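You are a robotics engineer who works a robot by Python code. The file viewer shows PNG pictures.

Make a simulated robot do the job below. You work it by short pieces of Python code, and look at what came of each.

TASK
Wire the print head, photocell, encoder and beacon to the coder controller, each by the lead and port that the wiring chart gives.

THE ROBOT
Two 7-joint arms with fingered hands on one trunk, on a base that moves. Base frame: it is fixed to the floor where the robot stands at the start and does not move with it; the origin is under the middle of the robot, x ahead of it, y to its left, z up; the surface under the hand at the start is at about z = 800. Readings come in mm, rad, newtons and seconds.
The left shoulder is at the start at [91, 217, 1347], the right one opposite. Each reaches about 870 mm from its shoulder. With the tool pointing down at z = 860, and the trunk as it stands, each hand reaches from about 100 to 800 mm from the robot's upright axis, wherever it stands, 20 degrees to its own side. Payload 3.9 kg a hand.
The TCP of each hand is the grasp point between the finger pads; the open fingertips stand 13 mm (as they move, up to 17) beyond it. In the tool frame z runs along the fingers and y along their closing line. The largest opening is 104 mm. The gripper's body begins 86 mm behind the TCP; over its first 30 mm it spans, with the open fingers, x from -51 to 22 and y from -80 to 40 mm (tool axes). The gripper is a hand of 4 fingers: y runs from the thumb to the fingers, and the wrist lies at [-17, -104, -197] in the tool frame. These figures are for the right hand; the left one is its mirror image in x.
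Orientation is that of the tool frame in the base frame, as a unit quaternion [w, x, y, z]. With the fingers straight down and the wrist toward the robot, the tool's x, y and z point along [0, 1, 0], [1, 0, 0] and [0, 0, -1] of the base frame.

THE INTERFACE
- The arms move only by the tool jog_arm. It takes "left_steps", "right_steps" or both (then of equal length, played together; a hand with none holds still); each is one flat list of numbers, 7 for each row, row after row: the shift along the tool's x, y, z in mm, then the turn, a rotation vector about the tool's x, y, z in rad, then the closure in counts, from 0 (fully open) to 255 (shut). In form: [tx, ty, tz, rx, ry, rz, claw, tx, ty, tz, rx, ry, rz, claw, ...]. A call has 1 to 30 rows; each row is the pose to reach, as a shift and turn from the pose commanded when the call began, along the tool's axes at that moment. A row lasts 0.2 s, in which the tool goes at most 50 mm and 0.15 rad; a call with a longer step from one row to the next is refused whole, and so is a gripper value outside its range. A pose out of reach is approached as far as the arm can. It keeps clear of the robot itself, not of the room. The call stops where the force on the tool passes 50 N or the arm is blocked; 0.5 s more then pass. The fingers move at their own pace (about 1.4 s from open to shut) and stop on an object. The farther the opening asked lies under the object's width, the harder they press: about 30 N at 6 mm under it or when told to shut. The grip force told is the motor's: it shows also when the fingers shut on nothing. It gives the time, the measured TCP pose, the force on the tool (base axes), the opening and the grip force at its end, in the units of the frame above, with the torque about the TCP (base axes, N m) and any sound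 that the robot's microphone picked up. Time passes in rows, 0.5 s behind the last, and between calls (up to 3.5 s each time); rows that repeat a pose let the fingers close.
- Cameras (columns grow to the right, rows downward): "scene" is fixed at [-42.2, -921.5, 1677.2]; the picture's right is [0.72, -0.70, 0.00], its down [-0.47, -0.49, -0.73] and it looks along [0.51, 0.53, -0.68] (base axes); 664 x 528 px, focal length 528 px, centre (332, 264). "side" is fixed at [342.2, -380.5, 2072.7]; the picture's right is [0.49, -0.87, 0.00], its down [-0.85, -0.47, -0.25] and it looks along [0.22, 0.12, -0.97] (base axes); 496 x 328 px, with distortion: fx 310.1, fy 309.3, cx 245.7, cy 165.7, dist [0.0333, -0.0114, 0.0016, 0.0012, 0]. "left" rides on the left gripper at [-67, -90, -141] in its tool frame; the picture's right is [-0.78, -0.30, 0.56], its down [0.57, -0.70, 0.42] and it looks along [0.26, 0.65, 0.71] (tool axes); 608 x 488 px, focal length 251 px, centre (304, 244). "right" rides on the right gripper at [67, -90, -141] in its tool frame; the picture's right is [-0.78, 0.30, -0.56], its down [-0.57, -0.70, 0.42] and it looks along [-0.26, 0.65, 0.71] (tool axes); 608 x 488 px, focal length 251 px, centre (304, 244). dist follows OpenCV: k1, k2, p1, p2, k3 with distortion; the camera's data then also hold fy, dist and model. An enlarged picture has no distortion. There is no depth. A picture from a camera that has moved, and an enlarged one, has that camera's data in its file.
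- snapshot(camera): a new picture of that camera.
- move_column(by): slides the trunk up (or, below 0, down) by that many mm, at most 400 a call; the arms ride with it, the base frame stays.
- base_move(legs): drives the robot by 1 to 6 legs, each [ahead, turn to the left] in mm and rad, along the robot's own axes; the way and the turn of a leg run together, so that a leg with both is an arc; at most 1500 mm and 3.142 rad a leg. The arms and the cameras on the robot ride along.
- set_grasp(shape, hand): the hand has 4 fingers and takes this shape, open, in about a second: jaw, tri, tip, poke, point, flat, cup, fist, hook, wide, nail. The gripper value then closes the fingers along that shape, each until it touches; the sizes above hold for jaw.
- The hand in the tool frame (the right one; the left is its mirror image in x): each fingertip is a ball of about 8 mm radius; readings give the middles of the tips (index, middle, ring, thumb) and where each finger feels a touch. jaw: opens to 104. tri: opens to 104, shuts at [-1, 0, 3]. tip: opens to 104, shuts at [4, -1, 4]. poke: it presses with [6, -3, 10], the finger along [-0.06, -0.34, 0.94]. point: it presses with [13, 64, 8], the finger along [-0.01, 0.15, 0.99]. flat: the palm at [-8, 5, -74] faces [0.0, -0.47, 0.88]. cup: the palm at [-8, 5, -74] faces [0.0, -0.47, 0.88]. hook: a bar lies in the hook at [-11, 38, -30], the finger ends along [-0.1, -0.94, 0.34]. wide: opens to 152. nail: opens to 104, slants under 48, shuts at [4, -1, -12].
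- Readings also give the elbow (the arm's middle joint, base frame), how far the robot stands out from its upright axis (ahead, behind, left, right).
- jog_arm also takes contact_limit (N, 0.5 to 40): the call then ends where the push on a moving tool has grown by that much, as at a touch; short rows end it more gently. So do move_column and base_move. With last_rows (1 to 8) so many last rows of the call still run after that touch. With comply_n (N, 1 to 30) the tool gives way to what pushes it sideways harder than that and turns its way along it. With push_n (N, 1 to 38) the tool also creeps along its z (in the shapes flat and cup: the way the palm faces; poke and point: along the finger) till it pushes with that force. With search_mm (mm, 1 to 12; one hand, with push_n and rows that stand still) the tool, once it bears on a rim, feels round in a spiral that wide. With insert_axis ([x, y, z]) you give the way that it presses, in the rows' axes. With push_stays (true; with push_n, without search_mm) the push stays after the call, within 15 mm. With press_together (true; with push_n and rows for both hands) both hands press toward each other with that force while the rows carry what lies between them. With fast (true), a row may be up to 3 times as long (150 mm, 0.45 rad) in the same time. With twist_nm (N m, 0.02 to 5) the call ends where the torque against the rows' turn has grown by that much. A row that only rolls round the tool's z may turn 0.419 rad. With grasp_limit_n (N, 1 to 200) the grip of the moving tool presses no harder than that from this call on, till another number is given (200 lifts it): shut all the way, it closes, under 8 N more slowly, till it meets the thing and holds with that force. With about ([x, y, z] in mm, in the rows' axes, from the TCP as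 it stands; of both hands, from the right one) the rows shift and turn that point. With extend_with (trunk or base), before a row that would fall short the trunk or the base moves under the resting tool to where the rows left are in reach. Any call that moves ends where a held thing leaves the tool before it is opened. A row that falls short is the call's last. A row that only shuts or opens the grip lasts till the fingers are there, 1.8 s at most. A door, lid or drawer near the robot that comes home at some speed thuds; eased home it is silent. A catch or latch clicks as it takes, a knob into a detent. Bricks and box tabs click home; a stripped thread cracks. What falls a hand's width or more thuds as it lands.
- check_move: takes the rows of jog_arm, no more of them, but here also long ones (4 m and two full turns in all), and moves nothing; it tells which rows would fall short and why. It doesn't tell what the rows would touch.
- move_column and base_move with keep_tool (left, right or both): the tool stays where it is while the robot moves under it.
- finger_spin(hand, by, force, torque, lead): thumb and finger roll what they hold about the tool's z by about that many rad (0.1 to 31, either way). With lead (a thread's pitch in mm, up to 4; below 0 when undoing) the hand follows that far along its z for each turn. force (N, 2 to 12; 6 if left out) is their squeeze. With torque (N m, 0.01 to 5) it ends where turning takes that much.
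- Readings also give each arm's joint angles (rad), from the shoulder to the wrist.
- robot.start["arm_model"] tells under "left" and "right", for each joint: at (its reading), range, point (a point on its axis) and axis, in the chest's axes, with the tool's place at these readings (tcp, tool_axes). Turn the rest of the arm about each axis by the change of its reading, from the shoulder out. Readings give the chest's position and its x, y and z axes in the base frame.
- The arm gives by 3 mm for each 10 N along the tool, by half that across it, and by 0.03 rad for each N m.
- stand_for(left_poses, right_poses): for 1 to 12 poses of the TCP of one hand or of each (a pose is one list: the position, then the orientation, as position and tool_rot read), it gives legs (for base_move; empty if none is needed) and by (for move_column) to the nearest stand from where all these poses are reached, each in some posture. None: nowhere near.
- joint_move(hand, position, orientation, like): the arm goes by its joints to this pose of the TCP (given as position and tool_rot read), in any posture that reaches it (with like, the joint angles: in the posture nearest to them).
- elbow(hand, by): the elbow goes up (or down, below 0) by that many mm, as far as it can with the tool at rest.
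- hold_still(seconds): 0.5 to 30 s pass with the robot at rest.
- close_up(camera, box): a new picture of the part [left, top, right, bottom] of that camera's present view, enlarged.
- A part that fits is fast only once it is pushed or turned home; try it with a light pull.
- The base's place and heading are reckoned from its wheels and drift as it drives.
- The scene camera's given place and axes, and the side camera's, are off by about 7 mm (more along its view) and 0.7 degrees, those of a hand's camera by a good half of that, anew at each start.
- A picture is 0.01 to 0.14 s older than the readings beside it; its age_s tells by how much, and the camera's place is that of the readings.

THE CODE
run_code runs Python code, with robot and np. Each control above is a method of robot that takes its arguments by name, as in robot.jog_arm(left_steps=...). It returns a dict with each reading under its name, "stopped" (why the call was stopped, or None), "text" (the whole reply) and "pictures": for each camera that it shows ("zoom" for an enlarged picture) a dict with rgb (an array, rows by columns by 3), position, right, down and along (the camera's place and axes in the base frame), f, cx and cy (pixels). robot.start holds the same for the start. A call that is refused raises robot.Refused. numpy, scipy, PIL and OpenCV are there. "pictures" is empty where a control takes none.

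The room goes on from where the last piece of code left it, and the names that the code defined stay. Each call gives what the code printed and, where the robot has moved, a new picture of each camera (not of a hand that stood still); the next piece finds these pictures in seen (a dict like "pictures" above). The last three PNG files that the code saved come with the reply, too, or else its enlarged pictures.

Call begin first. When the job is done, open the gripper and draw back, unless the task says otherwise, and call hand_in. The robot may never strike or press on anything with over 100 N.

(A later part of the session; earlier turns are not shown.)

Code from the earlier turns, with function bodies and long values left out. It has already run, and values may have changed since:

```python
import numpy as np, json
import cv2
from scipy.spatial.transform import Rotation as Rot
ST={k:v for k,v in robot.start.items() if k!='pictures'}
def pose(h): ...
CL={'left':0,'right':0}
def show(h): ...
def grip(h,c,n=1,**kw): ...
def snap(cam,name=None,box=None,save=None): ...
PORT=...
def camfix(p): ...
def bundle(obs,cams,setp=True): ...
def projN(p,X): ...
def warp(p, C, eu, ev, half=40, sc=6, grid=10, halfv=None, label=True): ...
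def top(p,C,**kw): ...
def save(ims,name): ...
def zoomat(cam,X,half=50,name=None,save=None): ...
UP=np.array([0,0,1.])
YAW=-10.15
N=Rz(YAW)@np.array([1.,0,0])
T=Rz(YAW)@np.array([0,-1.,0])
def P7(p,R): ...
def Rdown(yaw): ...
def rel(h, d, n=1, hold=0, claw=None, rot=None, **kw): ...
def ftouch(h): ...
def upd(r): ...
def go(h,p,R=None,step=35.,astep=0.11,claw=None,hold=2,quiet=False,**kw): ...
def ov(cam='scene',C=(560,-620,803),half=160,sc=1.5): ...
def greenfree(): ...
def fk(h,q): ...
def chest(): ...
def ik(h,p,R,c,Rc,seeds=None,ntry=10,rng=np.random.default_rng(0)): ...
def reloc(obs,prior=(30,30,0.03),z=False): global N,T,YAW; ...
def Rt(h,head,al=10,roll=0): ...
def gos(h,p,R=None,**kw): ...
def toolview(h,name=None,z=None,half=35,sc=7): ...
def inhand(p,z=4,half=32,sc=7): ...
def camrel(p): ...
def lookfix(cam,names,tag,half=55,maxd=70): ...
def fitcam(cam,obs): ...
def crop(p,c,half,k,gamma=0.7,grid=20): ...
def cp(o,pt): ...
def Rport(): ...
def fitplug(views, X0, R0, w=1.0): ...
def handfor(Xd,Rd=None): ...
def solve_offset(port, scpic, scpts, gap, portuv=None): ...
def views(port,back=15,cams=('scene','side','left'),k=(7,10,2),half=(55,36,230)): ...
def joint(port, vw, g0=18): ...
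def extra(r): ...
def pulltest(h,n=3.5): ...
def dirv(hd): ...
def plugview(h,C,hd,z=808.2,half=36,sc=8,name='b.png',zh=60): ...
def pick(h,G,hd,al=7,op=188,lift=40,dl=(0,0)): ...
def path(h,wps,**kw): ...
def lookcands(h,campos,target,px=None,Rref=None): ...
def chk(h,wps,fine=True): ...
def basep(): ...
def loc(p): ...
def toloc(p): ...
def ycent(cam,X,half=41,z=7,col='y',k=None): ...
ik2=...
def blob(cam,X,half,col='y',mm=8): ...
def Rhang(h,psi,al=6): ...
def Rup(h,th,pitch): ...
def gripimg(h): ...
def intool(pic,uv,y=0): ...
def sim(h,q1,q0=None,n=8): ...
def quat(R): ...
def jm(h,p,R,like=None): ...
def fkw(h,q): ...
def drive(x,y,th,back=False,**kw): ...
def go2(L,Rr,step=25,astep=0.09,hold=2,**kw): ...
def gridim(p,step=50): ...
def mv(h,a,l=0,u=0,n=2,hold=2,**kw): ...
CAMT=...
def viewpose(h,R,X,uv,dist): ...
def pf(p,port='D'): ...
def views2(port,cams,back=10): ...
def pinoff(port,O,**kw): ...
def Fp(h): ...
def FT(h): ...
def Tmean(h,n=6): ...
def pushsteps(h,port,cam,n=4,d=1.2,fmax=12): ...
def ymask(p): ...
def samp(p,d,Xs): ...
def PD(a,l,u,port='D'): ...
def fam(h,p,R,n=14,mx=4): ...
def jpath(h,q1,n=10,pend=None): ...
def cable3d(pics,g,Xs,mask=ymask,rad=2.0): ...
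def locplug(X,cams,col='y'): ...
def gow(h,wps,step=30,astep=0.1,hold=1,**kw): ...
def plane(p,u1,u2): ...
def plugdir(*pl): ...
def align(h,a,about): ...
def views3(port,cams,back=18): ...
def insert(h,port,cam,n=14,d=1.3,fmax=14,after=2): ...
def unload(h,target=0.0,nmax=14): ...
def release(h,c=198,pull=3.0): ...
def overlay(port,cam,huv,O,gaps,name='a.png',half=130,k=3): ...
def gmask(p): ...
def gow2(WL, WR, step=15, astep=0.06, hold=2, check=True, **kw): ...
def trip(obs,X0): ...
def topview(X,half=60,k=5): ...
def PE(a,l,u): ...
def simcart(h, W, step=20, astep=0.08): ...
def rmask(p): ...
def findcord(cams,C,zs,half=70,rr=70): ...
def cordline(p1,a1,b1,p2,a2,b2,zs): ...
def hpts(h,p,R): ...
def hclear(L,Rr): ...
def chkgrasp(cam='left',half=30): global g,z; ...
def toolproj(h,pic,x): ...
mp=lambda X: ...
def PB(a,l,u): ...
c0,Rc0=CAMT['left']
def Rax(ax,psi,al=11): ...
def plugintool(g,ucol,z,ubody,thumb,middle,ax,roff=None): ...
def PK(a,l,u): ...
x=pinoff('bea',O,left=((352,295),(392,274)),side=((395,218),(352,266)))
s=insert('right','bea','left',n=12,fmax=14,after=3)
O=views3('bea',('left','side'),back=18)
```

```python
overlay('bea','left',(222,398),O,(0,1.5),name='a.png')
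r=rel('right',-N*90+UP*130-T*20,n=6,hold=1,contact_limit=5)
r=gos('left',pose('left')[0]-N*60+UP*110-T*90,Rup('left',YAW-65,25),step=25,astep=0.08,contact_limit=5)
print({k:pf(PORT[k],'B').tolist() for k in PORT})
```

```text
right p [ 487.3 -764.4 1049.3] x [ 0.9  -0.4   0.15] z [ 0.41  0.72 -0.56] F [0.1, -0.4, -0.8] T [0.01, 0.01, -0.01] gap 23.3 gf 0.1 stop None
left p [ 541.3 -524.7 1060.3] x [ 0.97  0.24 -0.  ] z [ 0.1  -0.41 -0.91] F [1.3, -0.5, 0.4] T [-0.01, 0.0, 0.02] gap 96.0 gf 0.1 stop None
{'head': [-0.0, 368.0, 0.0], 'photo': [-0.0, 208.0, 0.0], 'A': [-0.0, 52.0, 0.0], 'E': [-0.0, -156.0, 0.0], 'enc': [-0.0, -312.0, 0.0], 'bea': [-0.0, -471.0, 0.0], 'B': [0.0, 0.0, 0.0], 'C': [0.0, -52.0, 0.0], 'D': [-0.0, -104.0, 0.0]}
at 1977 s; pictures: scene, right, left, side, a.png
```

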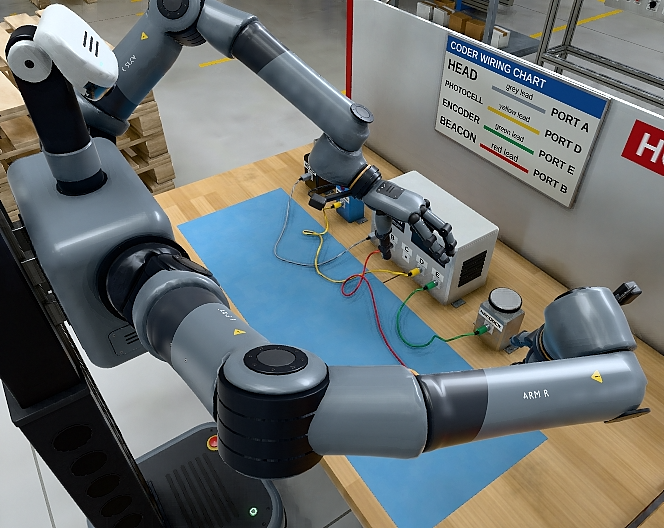

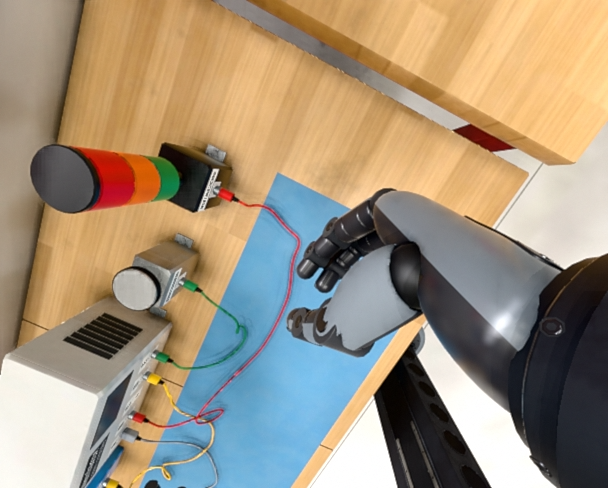

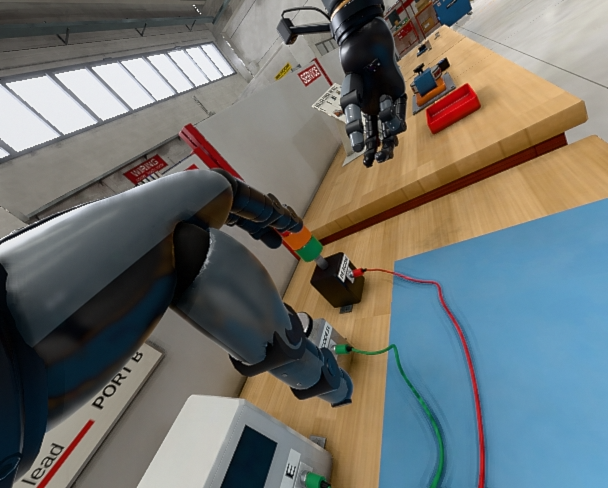

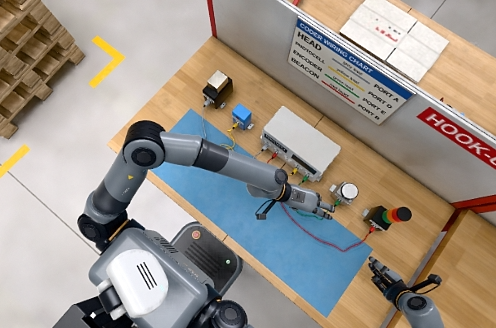

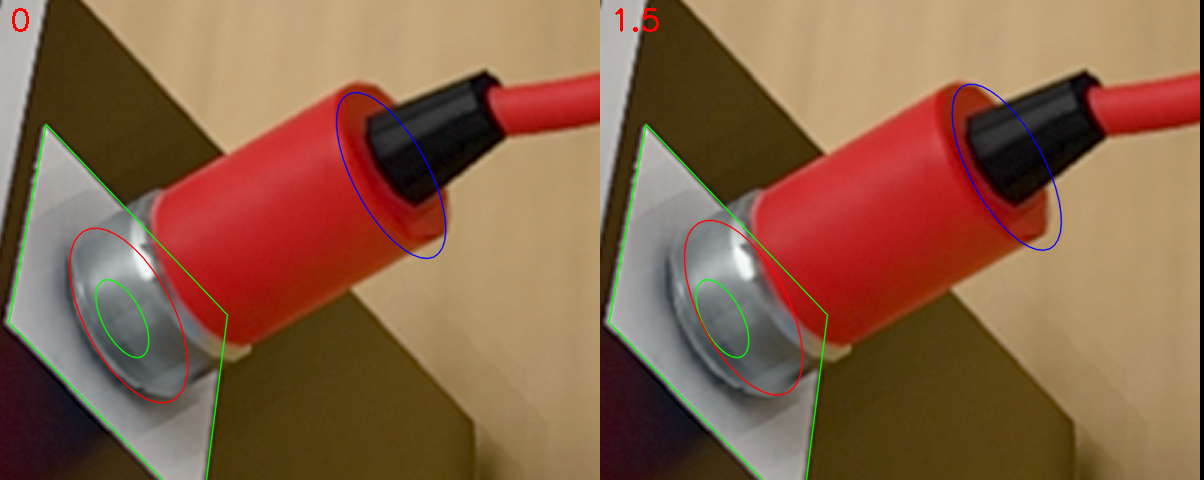

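```python
r=grip('left',200,n=1)
RLi=Rt('left',YAW,12,50);pLi=PB(-52,235,150)
q1=min([o[1] for o in ik2('left',pLi,RLi,ntry=24)],key=lambda q:np.abs(q-np.array(ST['left_joint angles'])).sum());print(q1,ST['left_joint angles'])
pL,RL=pose('left');rv=Rot.from_matrix(RL.T@RLi).as_rotvec()
WL=[(pL+(pLi-pL)*s+(UP*50-N*90)*np.sin(np.pi*s),RL@Rot.from_rotvec(rv*s).as_matrix()) for s in np.linspace(0,1,11)[1:]]
print([pf(w[0],'B').tolist() for w in WL]);print(chk('left',WL));print(pf(pLi+RLi@c0,'B'))
RRi=Rt('right',YAW,12,45);pRi=PB(-52,-90,170);print(pf(pRi+RRi@CAMT['right'][0],'B'),hclear((pLi,RLi),(pRi,RRi)))
```

```text
[ 1.78  1.42 -1.97  1.56 -1.01  1.03 -1.17] [2.304, 0.492, -1.998, 1.606, -2.121, -0.014, -1.744]
[[-169.0, -184.0, 219.0], [-184.0, -137.0, 227.0], [-194.0, -91.0, 232.0], [-197.0, -44.0, 233.0], [-191.0, 2.0, 230.0], [-177.0, 49.0, 221.0], [-154.0, 95.0, 208.0], [-125.0, 142.0, 191.0], [-90.0, 188.0, 171.0], [-52.0, 235.0, 150.0]]
every row is in reach
[-16. 293. 317.]
[ -16. -134.  341.] (np.float64(300.80461058311766), 2, 2)
at 1981 s; pictures: scene, left, side
```

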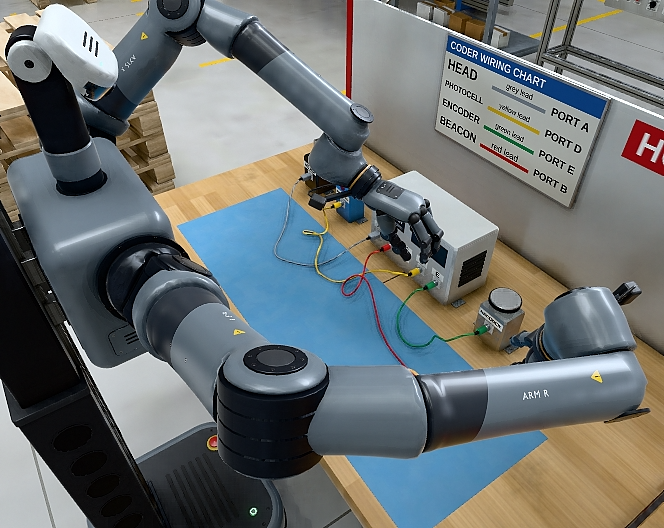

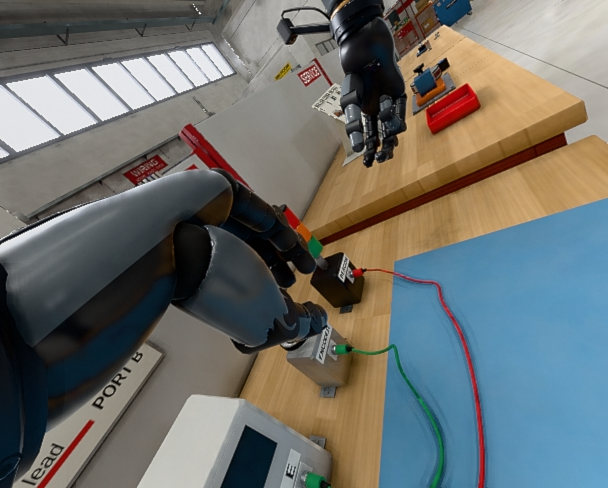

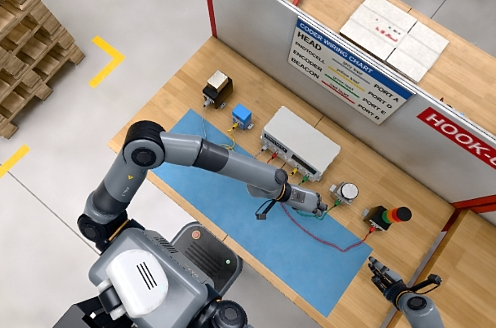

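```python
r=gow('left',WL,step=30,astep=0.1,hold=2)
r=gow('right',[(PB(-130,-250,195),Rt('right',YAW,12,50)),(pRi,RRi)],step=30,astep=0.1,hold=3)
def edge(cam,port,half=26,sc=9):
    X=PORT[port]-N*14;p=zoomat(cam,X,50);q=camfix(p)
    v=q['position']-X;v-=N*(v@N);v/=np.linalg.norm(v);w=np.cross(v,N)
    im=warp(p,X,-N,-w,half=half,sc=sc,grid=500,halfv=18).copy()
    cv2.putText(im,port,(8,60),0,1,(255,0,255),2);return im
ims=[edge('left','head'),edge('left','photo'),edge('right','A'),edge('right','B'),edge('right','D'),edge('right','E')]
save([np.vstack([np.hstack(ims[i:i+2]) for i in range(0,6,2)])],'a.png')
```

```text
left p [728.2 -87.1 999.6] x [-0.99  0.04 -0.13] z [ 0.06 -0.78 -0.63] F [0.8, 0.1, 0.4] T [0.02, 0.03, -0.01] gap 22.6 gf 0.0 stop None
   q [1.85, 1.401, -2.063, 1.55, -0.965, 1.007, -1.201] ['time_s: 1988.4', 'stops so far: 1']
right p [ 662.6 -406.5 1019.2] x [ 0.93 -0.33  0.15] z [ 0.33  0.64 -0.7 ] F [-0.4, -0.1, 1.4] T [0.02, 0.02, -0.02] gap 23.3 gf 0.1 stop None
   q [1.279, 1.061, -1.044, 1.55, -1.592, 1.478, -0.686] ['time_s: 1991.8', 'stops so far: 1']
at 1992 s; pictures: scene, right, left, side, a.png
```

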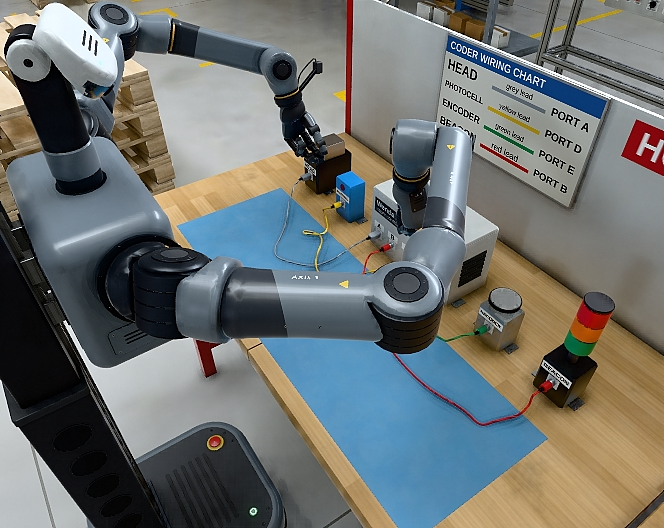

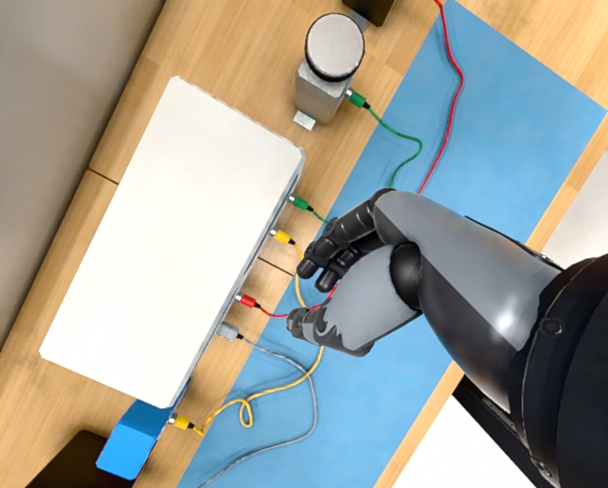

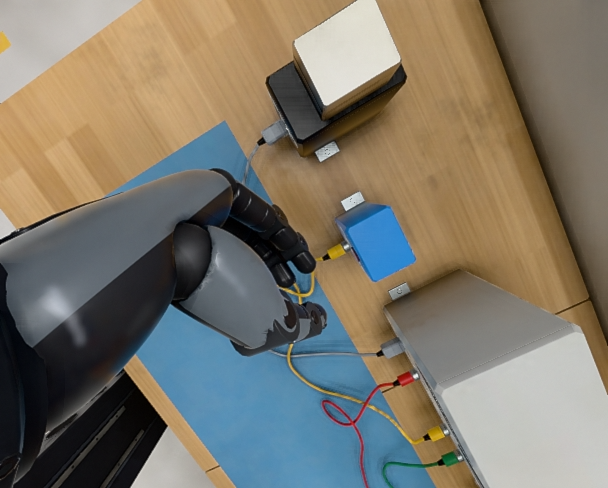

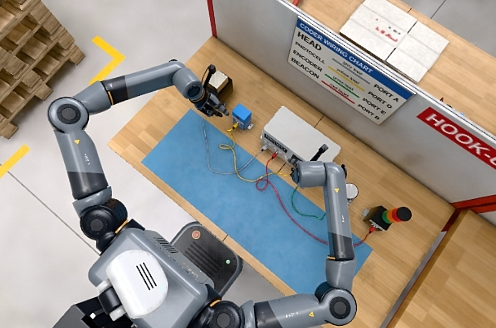

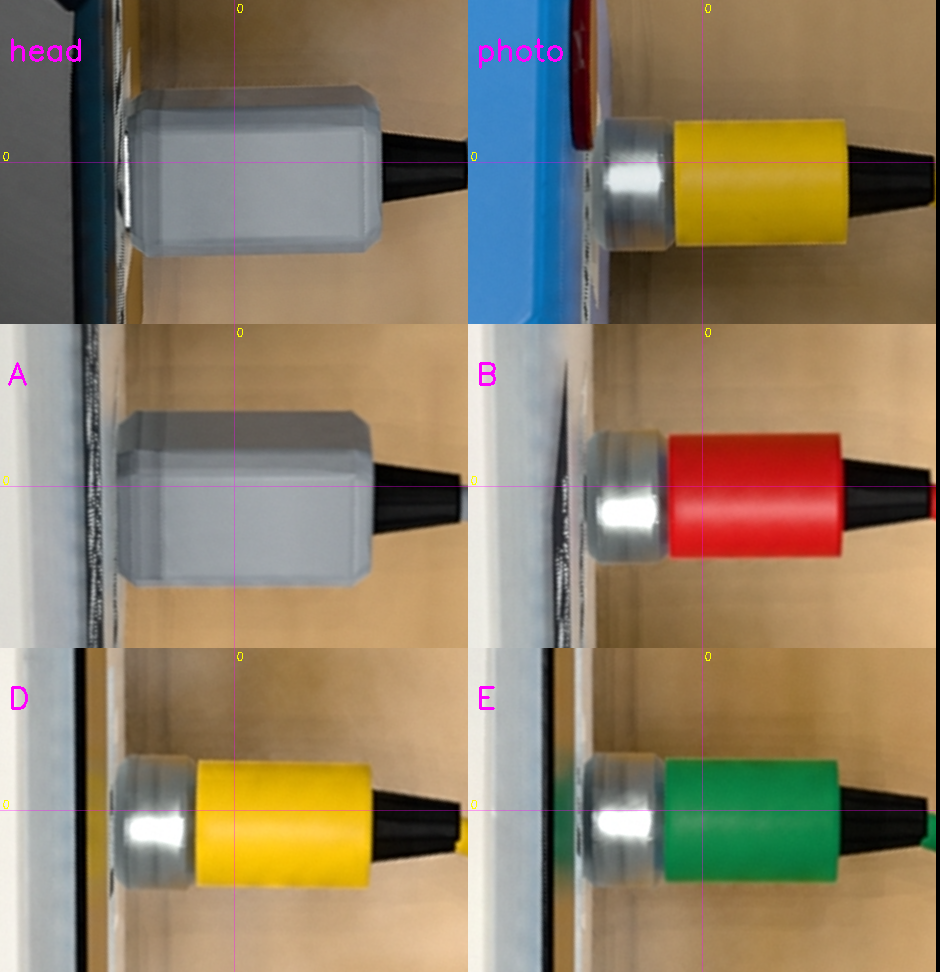

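```python
r=gos('right',PB(-60,-235,150),RRi,step=25,hold=1,contact_limit=5)
ims=[]
for port in('head','photo','A'):
    u_=75 if port!='A' else 85
    r=gos('left',PD(-50,-58,u_,port),RLi,step=25,hold=3,contact_limit=4)
    print(pf(camfix(snap('left'))['position'],port))
    ims.append(edge('left',port,half=22,sc=13))
ims.append(edge('right','enc',half=22,sc=13))
save([np.vstack([np.hstack(ims[i:i+2]) for i in range(0,4,2)])],'a.png')
```

```text
right p [ 631.9 -546.4 1002. ] x [ 0.93 -0.33  0.15] z [ 0.34  0.64 -0.69] F [-1.2, 0.3, 0.3] T [-0.02, 0.0, -0.02] gap 23.3 gf 0.1 stop None
left p [741.  -13.9 926.9] x [-0.99  0.03 -0.14] z [ 0.06 -0.77 -0.63] F [0.0, -0.7, 0.2] T [0.02, 0.0, 0.02] gap 22.6 gf 0.0 stop None
[-20.  -1. 234.]
left p [ 713.  -169.6  925. ] x [-0.99  0.03 -0.14] z [ 0.06 -0.77 -0.63] F [-0.5, -0.6, -0.4] T [0.03, -0.01, -0.01] gap 22.6 gf 0.1 stop None
[-16.  -1. 232.]
left p [ 680.9 -323.8  937.8] x [-0.99  0.03 -0.13] z [ 0.06 -0.78 -0.63] F [0.8, 0.3, -0.7] T [-0.01, 0.02, 0.03] gap 22.6 gf 0.1 stop None
[-17.  -2. 244.]
at 2017 s; pictures: scene, right, left, side, a.png
```

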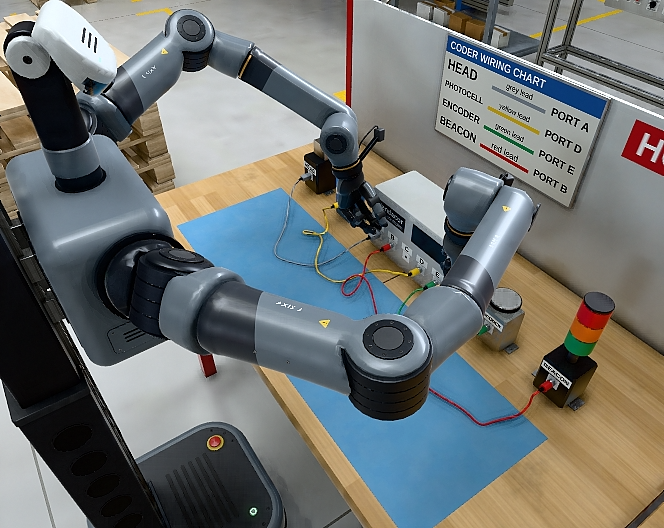

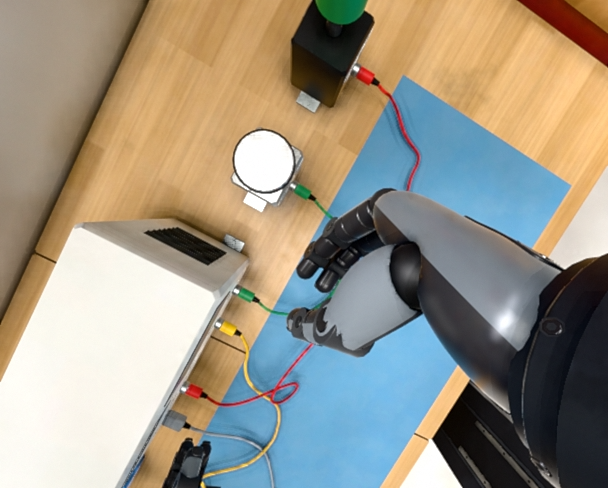

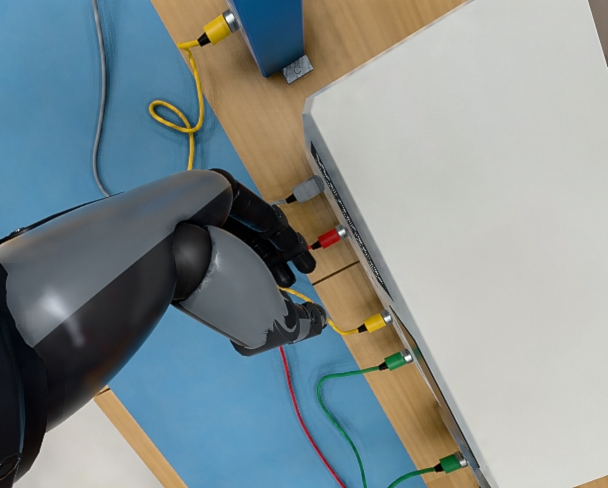

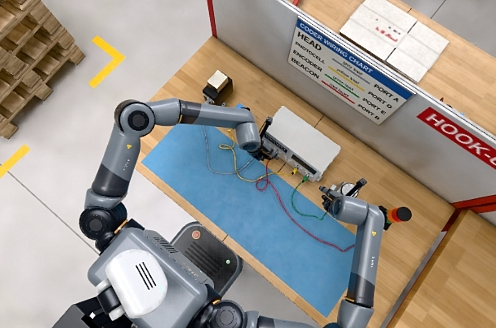

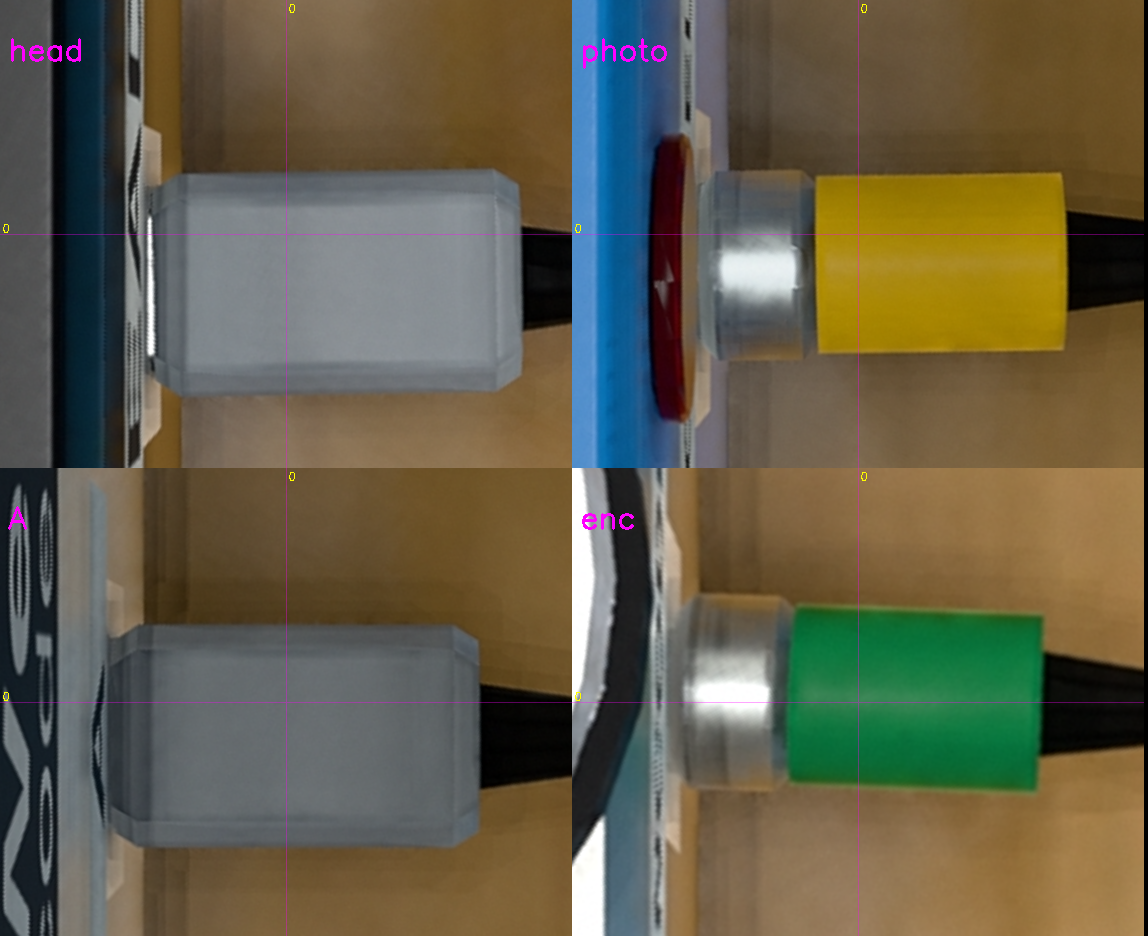

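```python
r=gos('right',PB(-230,-330,230),Rt('right',YAW,12,45),step=30,hold=1)
def PH(a,l,u): return PD(a,l,u,'head')
RP=Rt('left',YAW,14,5);PIN=np.array([-4,-1,4.])
Wl=[(PB(-110,120,150),Rt('left',YAW,12,40)),(PH(-70,-40,130),Rt('left',YAW,14,15)),(PH(-45,0,80)-RP@PIN,RP)]
print(chk('left',Wl+[(PH(-17,0,30)-RP@PIN,RP),(PH(-17,0,0)-RP@PIN,RP),(PH(-10,0,0)-RP@PIN,RP)]))
print([(pf(c_,'head').tolist(),r_) for c_,r_ in hpts('left',PH(-17,0,0)-RP@PIN,RP)])
r=gow('left',Wl,step=30,astep=0.1,hold=1)
r=upd(robot.set_grasp(shape='tip',hand='left'));CL['left']=0
r=grip('left',170,n=1,grasp_limit_n=18);show('left');print(ST['left_fingertips'])
a=zoomat('scene',PH(-10,0,40),55);save([a['rgb']],'a.png')
```

```text
right p [ 445.5 -606.8 1079.3] x [ 0.93 -0.33  0.14] z [ 0.34  0.65 -0.69] F [0.1, 0.4, 0.4] T [0.0, 0.03, -0.03] gap 23.3 gf 0.1 stop None
every row is in reach
[([-20.0, 2.0, 13.0], 16), ([-23.0, 39.0, 36.0], 14), ([-30.0, -31.0, 40.0], 14), ([-49.0, 46.0, 59.0], 22), ([-65.0, 26.0, 52.0], 22), ([-46.0, -42.0, 83.0], 22), ([-58.0, -5.0, 98.0], 42), ([-71.0, -42.0, 144.0], 40), ([9.0, -75.0, 163.0], 26), ([-24.0, -70.0, 164.0], 14), ([-86.0, -86.0, 198.0], 55)]
left p [756.8  43.9 933.8] x [-0.95  0.17 -0.25] z [ 0.22 -0.14 -0.96] F [-0.4, 0.3, -0.3] T [0.02, 0.01, 0.02] gap 22.6 gf 0.0 stop None
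   q [1.894, 1.225, -2.204, 1.531, -1.705, 1.18, -0.82] ['time_s: 2023.5', 'stops so far: 1']
left p [757.1  43.8 933.7] x [-0.95  0.17 -0.25] z [ 0.22 -0.14 -0.96] F [-0.8, -0.1, 0.5] T [0.02, 0.01, 0.01] gap 32.6 gf 0.1 stop None
[[-9.3, 22.4, 4.1], [10.7, -3.0, -46.1], [29.5, -7.4, -54.5], [1.0, -24.5, 3.0]]
at 2026 s; pictures: scene, right, left, side, a.png
```

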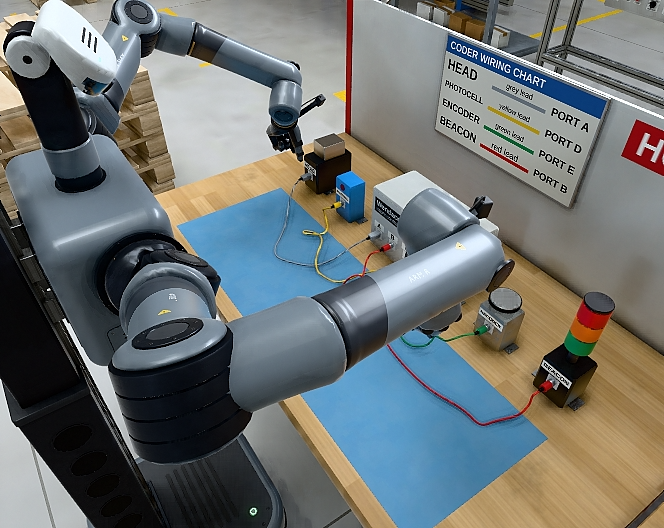

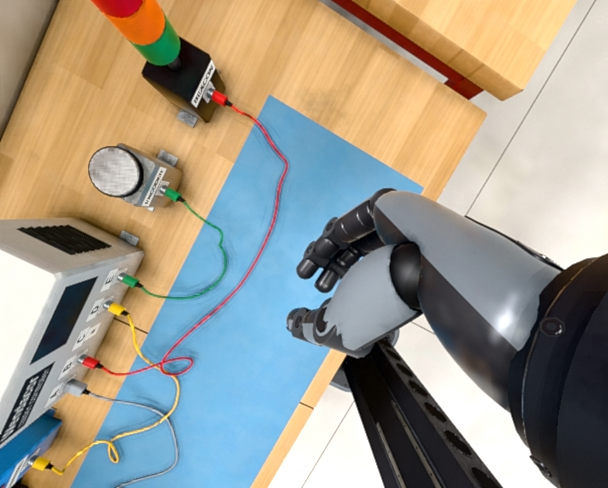

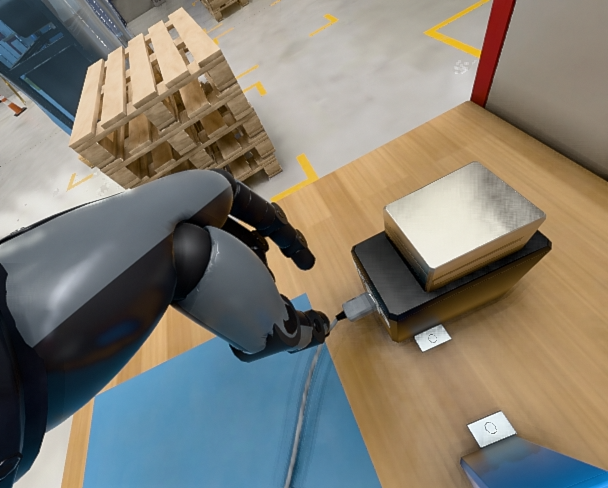

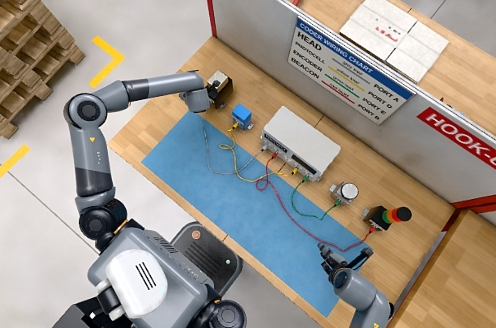

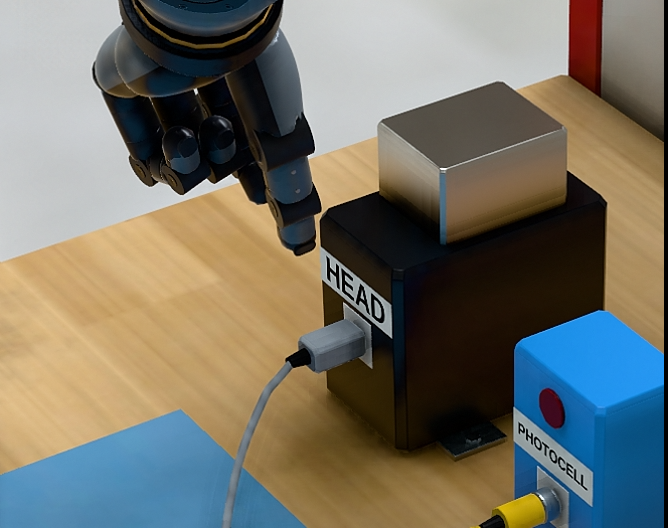

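```python
RP=Rt('left',YAW+12,14,3)
r=gos('left',PH(-22,0,35)-RP@PIN,RP,step=12,astep=0.06,hold=1,contact_limit=3)
r=gos('left',PH(-18,0,0)-RP@PIN,RP,step=6,hold=3,contact_limit=3)
a=zoomat('scene',PH(-15,0,5),40);l=zoomat('left',PH(-17,0,0),60);save([a['rgb'][:488],l['rgb']],'a.png')
p,R=pose('left');print([pf(p+R@np.array(t),'head').tolist() for t in ST['left_fingertips']])
```

```text
left p [776.6  37.5 888.6] x [-0.97 -0.03 -0.24] z [ 0.24 -0.04 -0.97] F [-0.1, -0.1, 0.7] T [-0.02, 0.0, 0.0] gap 33.2 gf 0.0 stop None
left p [782.   38.9 851.5] x [-0.97 -0.03 -0.24] z [ 0.25 -0.05 -0.97] F [-0.1, -0.5, -0.2] T [0.01, 0.02, 0.02] gap 33.2 gf 0.1 stop None
[[-17.0, 27.0, -2.0], [-43.0, -4.0, 43.0], [-62.0, -13.0, 47.0], [-16.0, -24.0, -1.0]]
at 2031 s; pictures: scene, left, side, a.png
```

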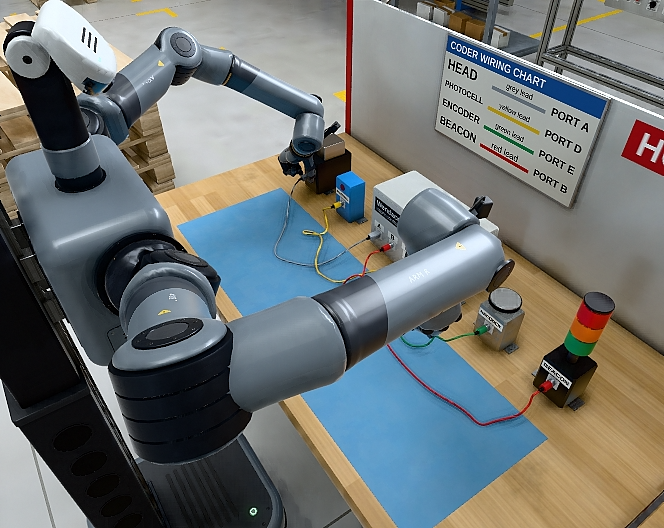

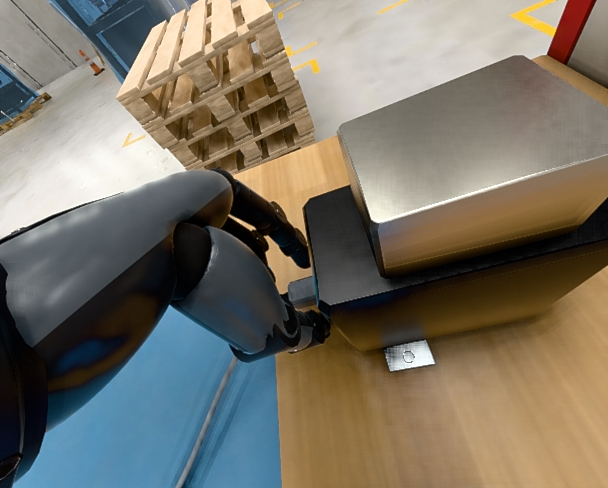

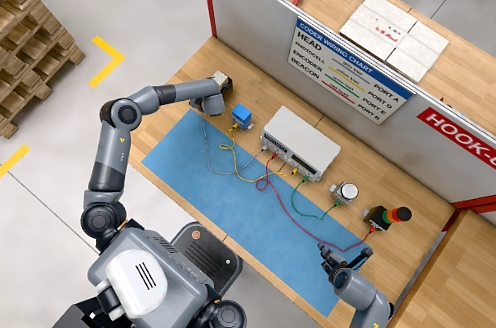

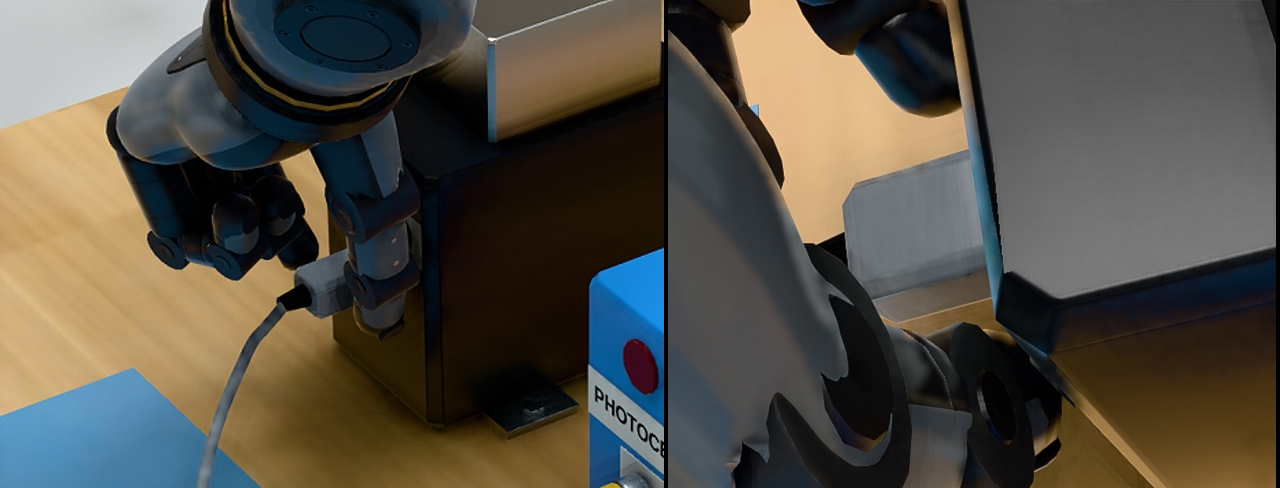

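```python
r=mv('left',-2.5,-1.0,0.5,n=2,hold=1)
r=grip('left',255,n=4,grasp_limit_n=18);show('left');print(ST['left_fingertips'],ST.get('left_touch'))
r=mv('left',0,0,0,n=1,hold=4);print(Fp('left'))
a=zoomat('scene',PH(-15,0,5),40);l=zoomat('left',PH(-17,0,0),60);save([a['rgb'][:488],l['rgb']],'b.png')
```

```text
left p [778.6  40.2 853.2] x [-0.97 -0.03 -0.24] z [ 0.25 -0.05 -0.97] F [-0.5, 0.4, -0.4] T [0.02, 0.0, -0.02] gap 33.2 gf 0.0 stop None
left p [778.9  39.7 852.8] x [-0.97 -0.04 -0.24] z [ 0.24 -0.05 -0.97] F [2.5, 0.1, 0.5] T [0.01, -0.03, 0.08] gap 11.5 gf 18.2 stop None
[[-8.2, 11.7, 3.9], [11.9, -2.7, -57.1], [30.3, -6.2, -64.2], [0.9, -13.2, 1.9]] [[-6.7, 7.9, 4.7], None, None, [0.1, -7.5, 2.6]]
left p [778.7  39.7 852.8] x [-0.97 -0.04 -0.24] z [ 0.24 -0.05 -0.97] F [1.6, -0.2, -0.3] T [-0.03, 0.02, 0.02] gap 11.3 gf 18.1 stop None
    left_mean force: [2.06, 0.66, -0.03]
    left_touch: [[-7.6, 7.6, 3.9], -, -, [-2.0, -7.4, 3.4]]
[ 1.9  1.  -0. ]
at 2035 s; pictures: scene, left, side, b.png
```

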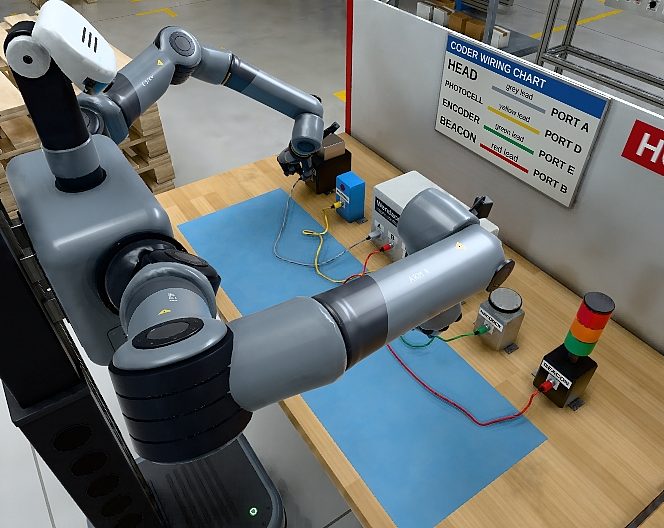

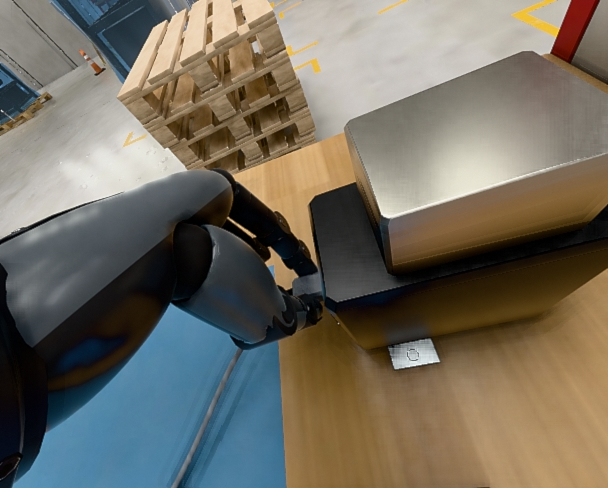

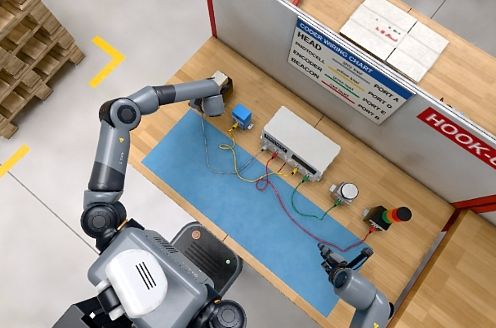

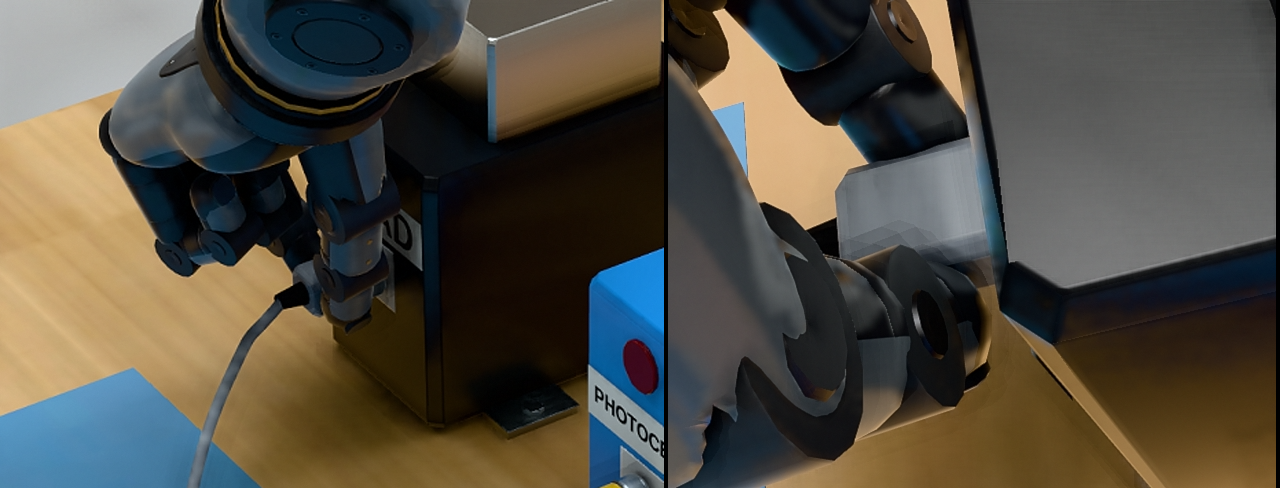

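```python
s=insert('left','head','scene',n=10,d=1.2,fmax=13,after=2);print(s)
```

```text
0 [-1.8  0.5  0.3] [ 0.   -0.01  0.02] 11.2 18.4 [4.0, None, None, 2.0]  
1 [-3.7  0.8 -0.1] [0.04 0.02 0.01] 10.4 18.3 [4.3, None, None, 3.3]  
2 [-5.9  0.4  0. ] [ 0.03 -0.    0.02] 10.5 17.6 [4.0, None, None, 3.2]  
3 [-7.8  0.1  0.4] [-0.02  0.01  0.02] 10.6 17.5 [4.4, None, None, 3.4]  
4 [-9.6  0.4  0.5] [0.   0.03 0.06] 10.6 18.2 [4.4, None, None, 2.5]  
5 [-10.8  -0.5   0.9] [0.02 0.01 0.05] 10.4 18.4 [4.0, None, None, 3.4]  
6 [-12.4  -0.1   1.1] [0.   0.03 0.03] 10.4 18.2 [3.9, None, None, 3.9]  
7 [-16.6  -2.    1.2] [-0.04  0.04  0.03] 11.0 18.1 [4.6, None, None, 3.1]  
False
at 2046 s; pictures: scene, side, a.png
```

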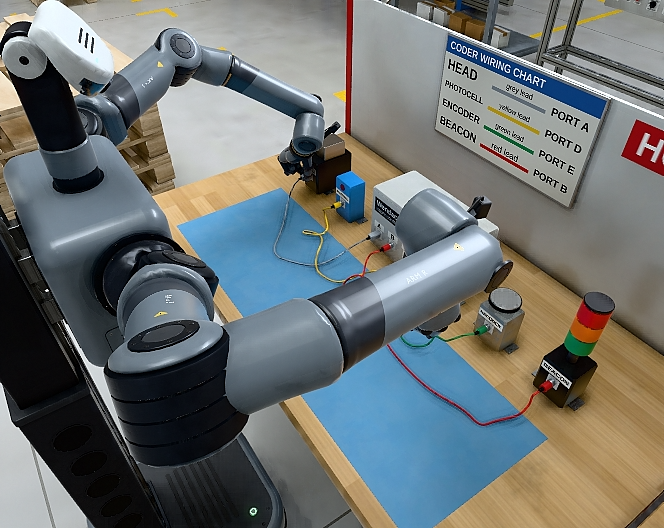

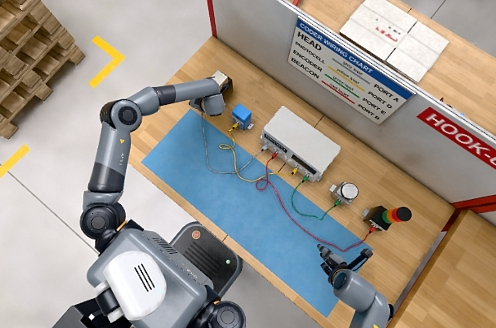

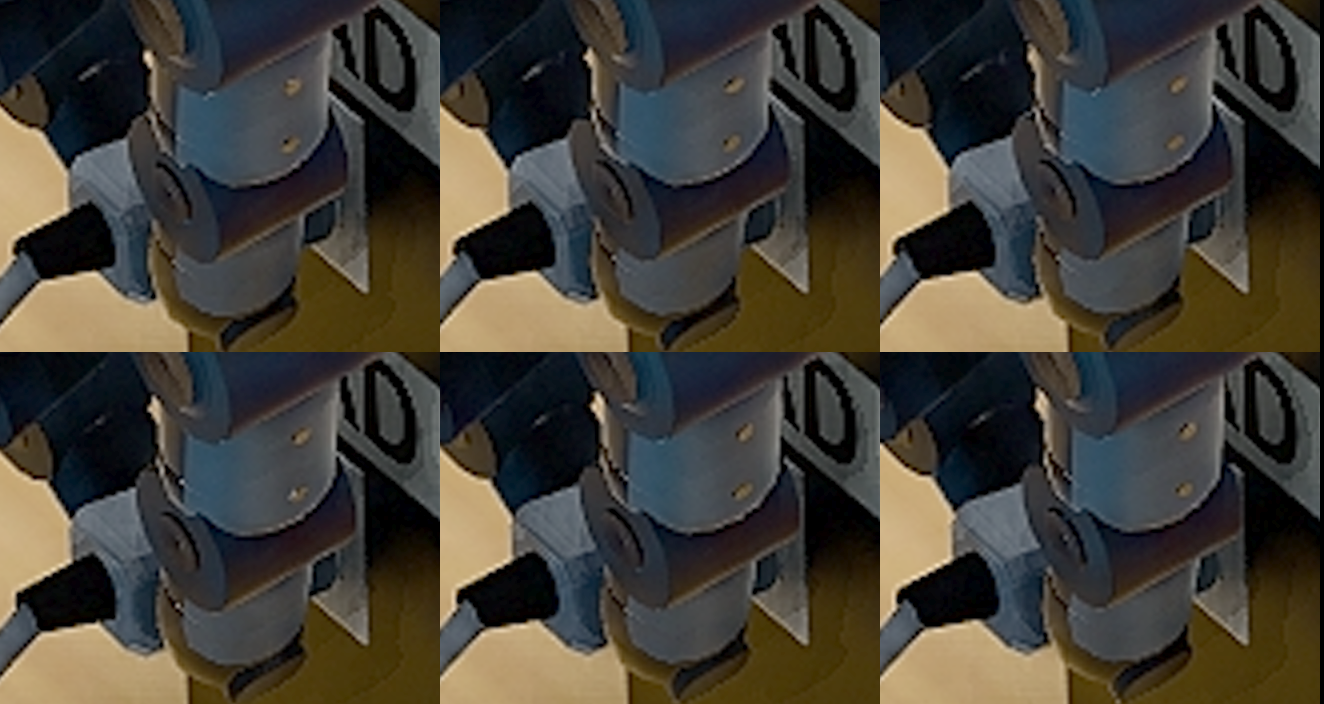

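```python
unload('left',-2.0)
r=grip('left',175,n=2)
r=mv('left',-8,0,32,n=4,hold=0,contact_limit=3)
r=mv('left',-25,0,45,n=3,hold=1,contact_limit=4)
r=gos('left',PH(-50,-58,85),RLi,step=15,astep=0.08,hold=3,contact_limit=4)
print(pf(camfix(snap('left'))['position'],'head'))
save([ims[0],edge('left','head',half=22,sc=13)],'a.png')
```

```text
force [-1.6  0.2 -0.1] steps 7
left p [771.3  40.2 884.8] x [-0.97 -0.03 -0.24] z [ 0.24 -0.05 -0.97] F [0.7, 0.3, 0.3] T [-0.04, 0.0, 0.02] gap 31.8 gf 0.2 stop None
left p [745.1  45.7 927.8] x [-0.97 -0.03 -0.24] z [ 0.24 -0.05 -0.97] F [0.1, 0.3, -1.0] T [0.01, 0.0, 0.05] gap 31.8 gf 0.0 stop None
left p [743.2 -15.9 936.7] x [-0.99  0.03 -0.14] z [ 0.06 -0.77 -0.63] F [-0.2, 0.5, 0.5] T [0.02, -0.01, -0.01] gap 31.9 gf 0.2 stop None
[-16.  -5. 243.]
at 2061 s; pictures: scene, left, side, a.png
```

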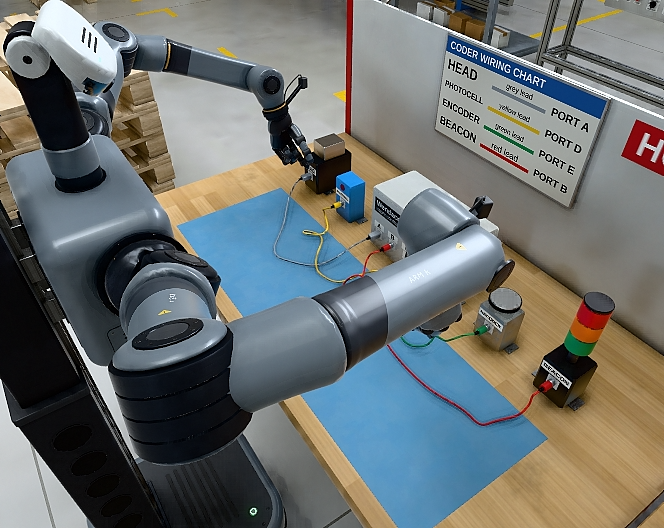

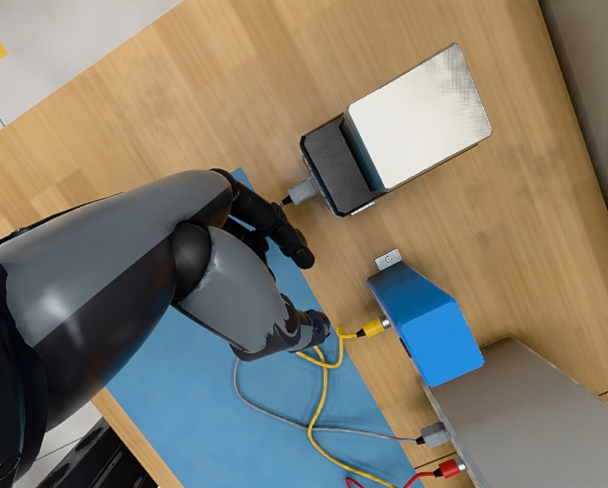

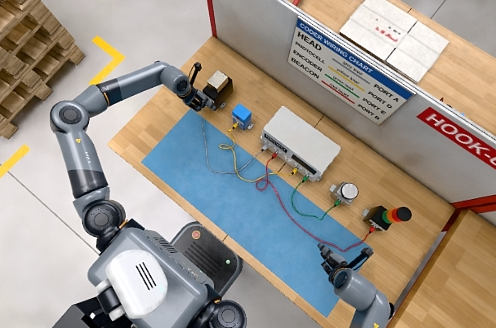

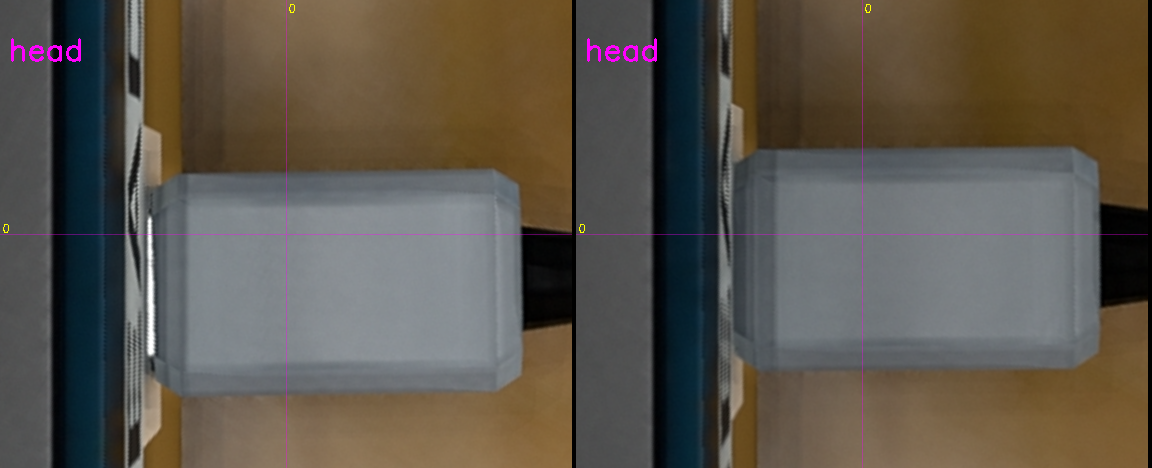

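```python
r=gow('left',[(PH(-110,-70,170),RLi),(PB(-220,300,260),Rt('left',YAW,12,50))],step=30,hold=1)
r=gos('right',PB(-240,-400,260),Rt('right',YAW,12,50),step=30,hold=1)
r=grip('left',0,n=2);r=grip('right',0,n=2)
r=upd(robot.base_move(legs=[[-200,0]]));print(r['stopped'],extra(r))
r=upd(robot.hold_still(seconds=3));show('left');show('right')
a=snap('side',None,[170,60,410,290]);b=snap('scene',None,[250,20,650,440]);c=snap('scene',None,[425,25,625,215])
save([a['rgb']],'a.png');save([b['rgb']],'b.png');save([c['rgb']],'c.png')
```

```text
left p [ 575.9   10.8 1109.8] x [-0.99  0.04 -0.13] z [ 0.05 -0.77 -0.63] F [0.4, -0.3, -0.4] T [0.0, -0.05, 0.01] gap 31.9 gf 0.0 stop None
   q [1.901, 2.096, -1.77, 2.023, -1.124, 1.422, -1.178] ['time_s: 2063.4', 'stops so far: 1']
right p [ 418.6 -674.8 1112.7] x [ 0.93 -0.35  0.13] z [ 0.35  0.69 -0.63] F [-0.1, 0.6, 0.1] T [0.0, 0.0, 0.03] gap 23.3 gf 0.1 stop None
None ['time_s: 2069.5', 'stops so far: 1']
left p [ 385.6   45.  1110.5] x [-0.99  0.04 -0.13] z [ 0.06 -0.77 -0.63] F [0.5, 0.3, -0.4] T [-0.01, 0.02, 0.02] gap 95.4 gf 0.1 stop None
right p [ 229.2 -639.  1113.3] x [ 0.93 -0.35  0.14] z [ 0.35  0.69 -0.63] F [0.2, 0.4, -0.2] T [0.0, -0.02, -0.01] gap 101.2 gf 0.0 stop None
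at 2073 s; pictures: scene, right, left, side, a.png, b.png, c.png
```

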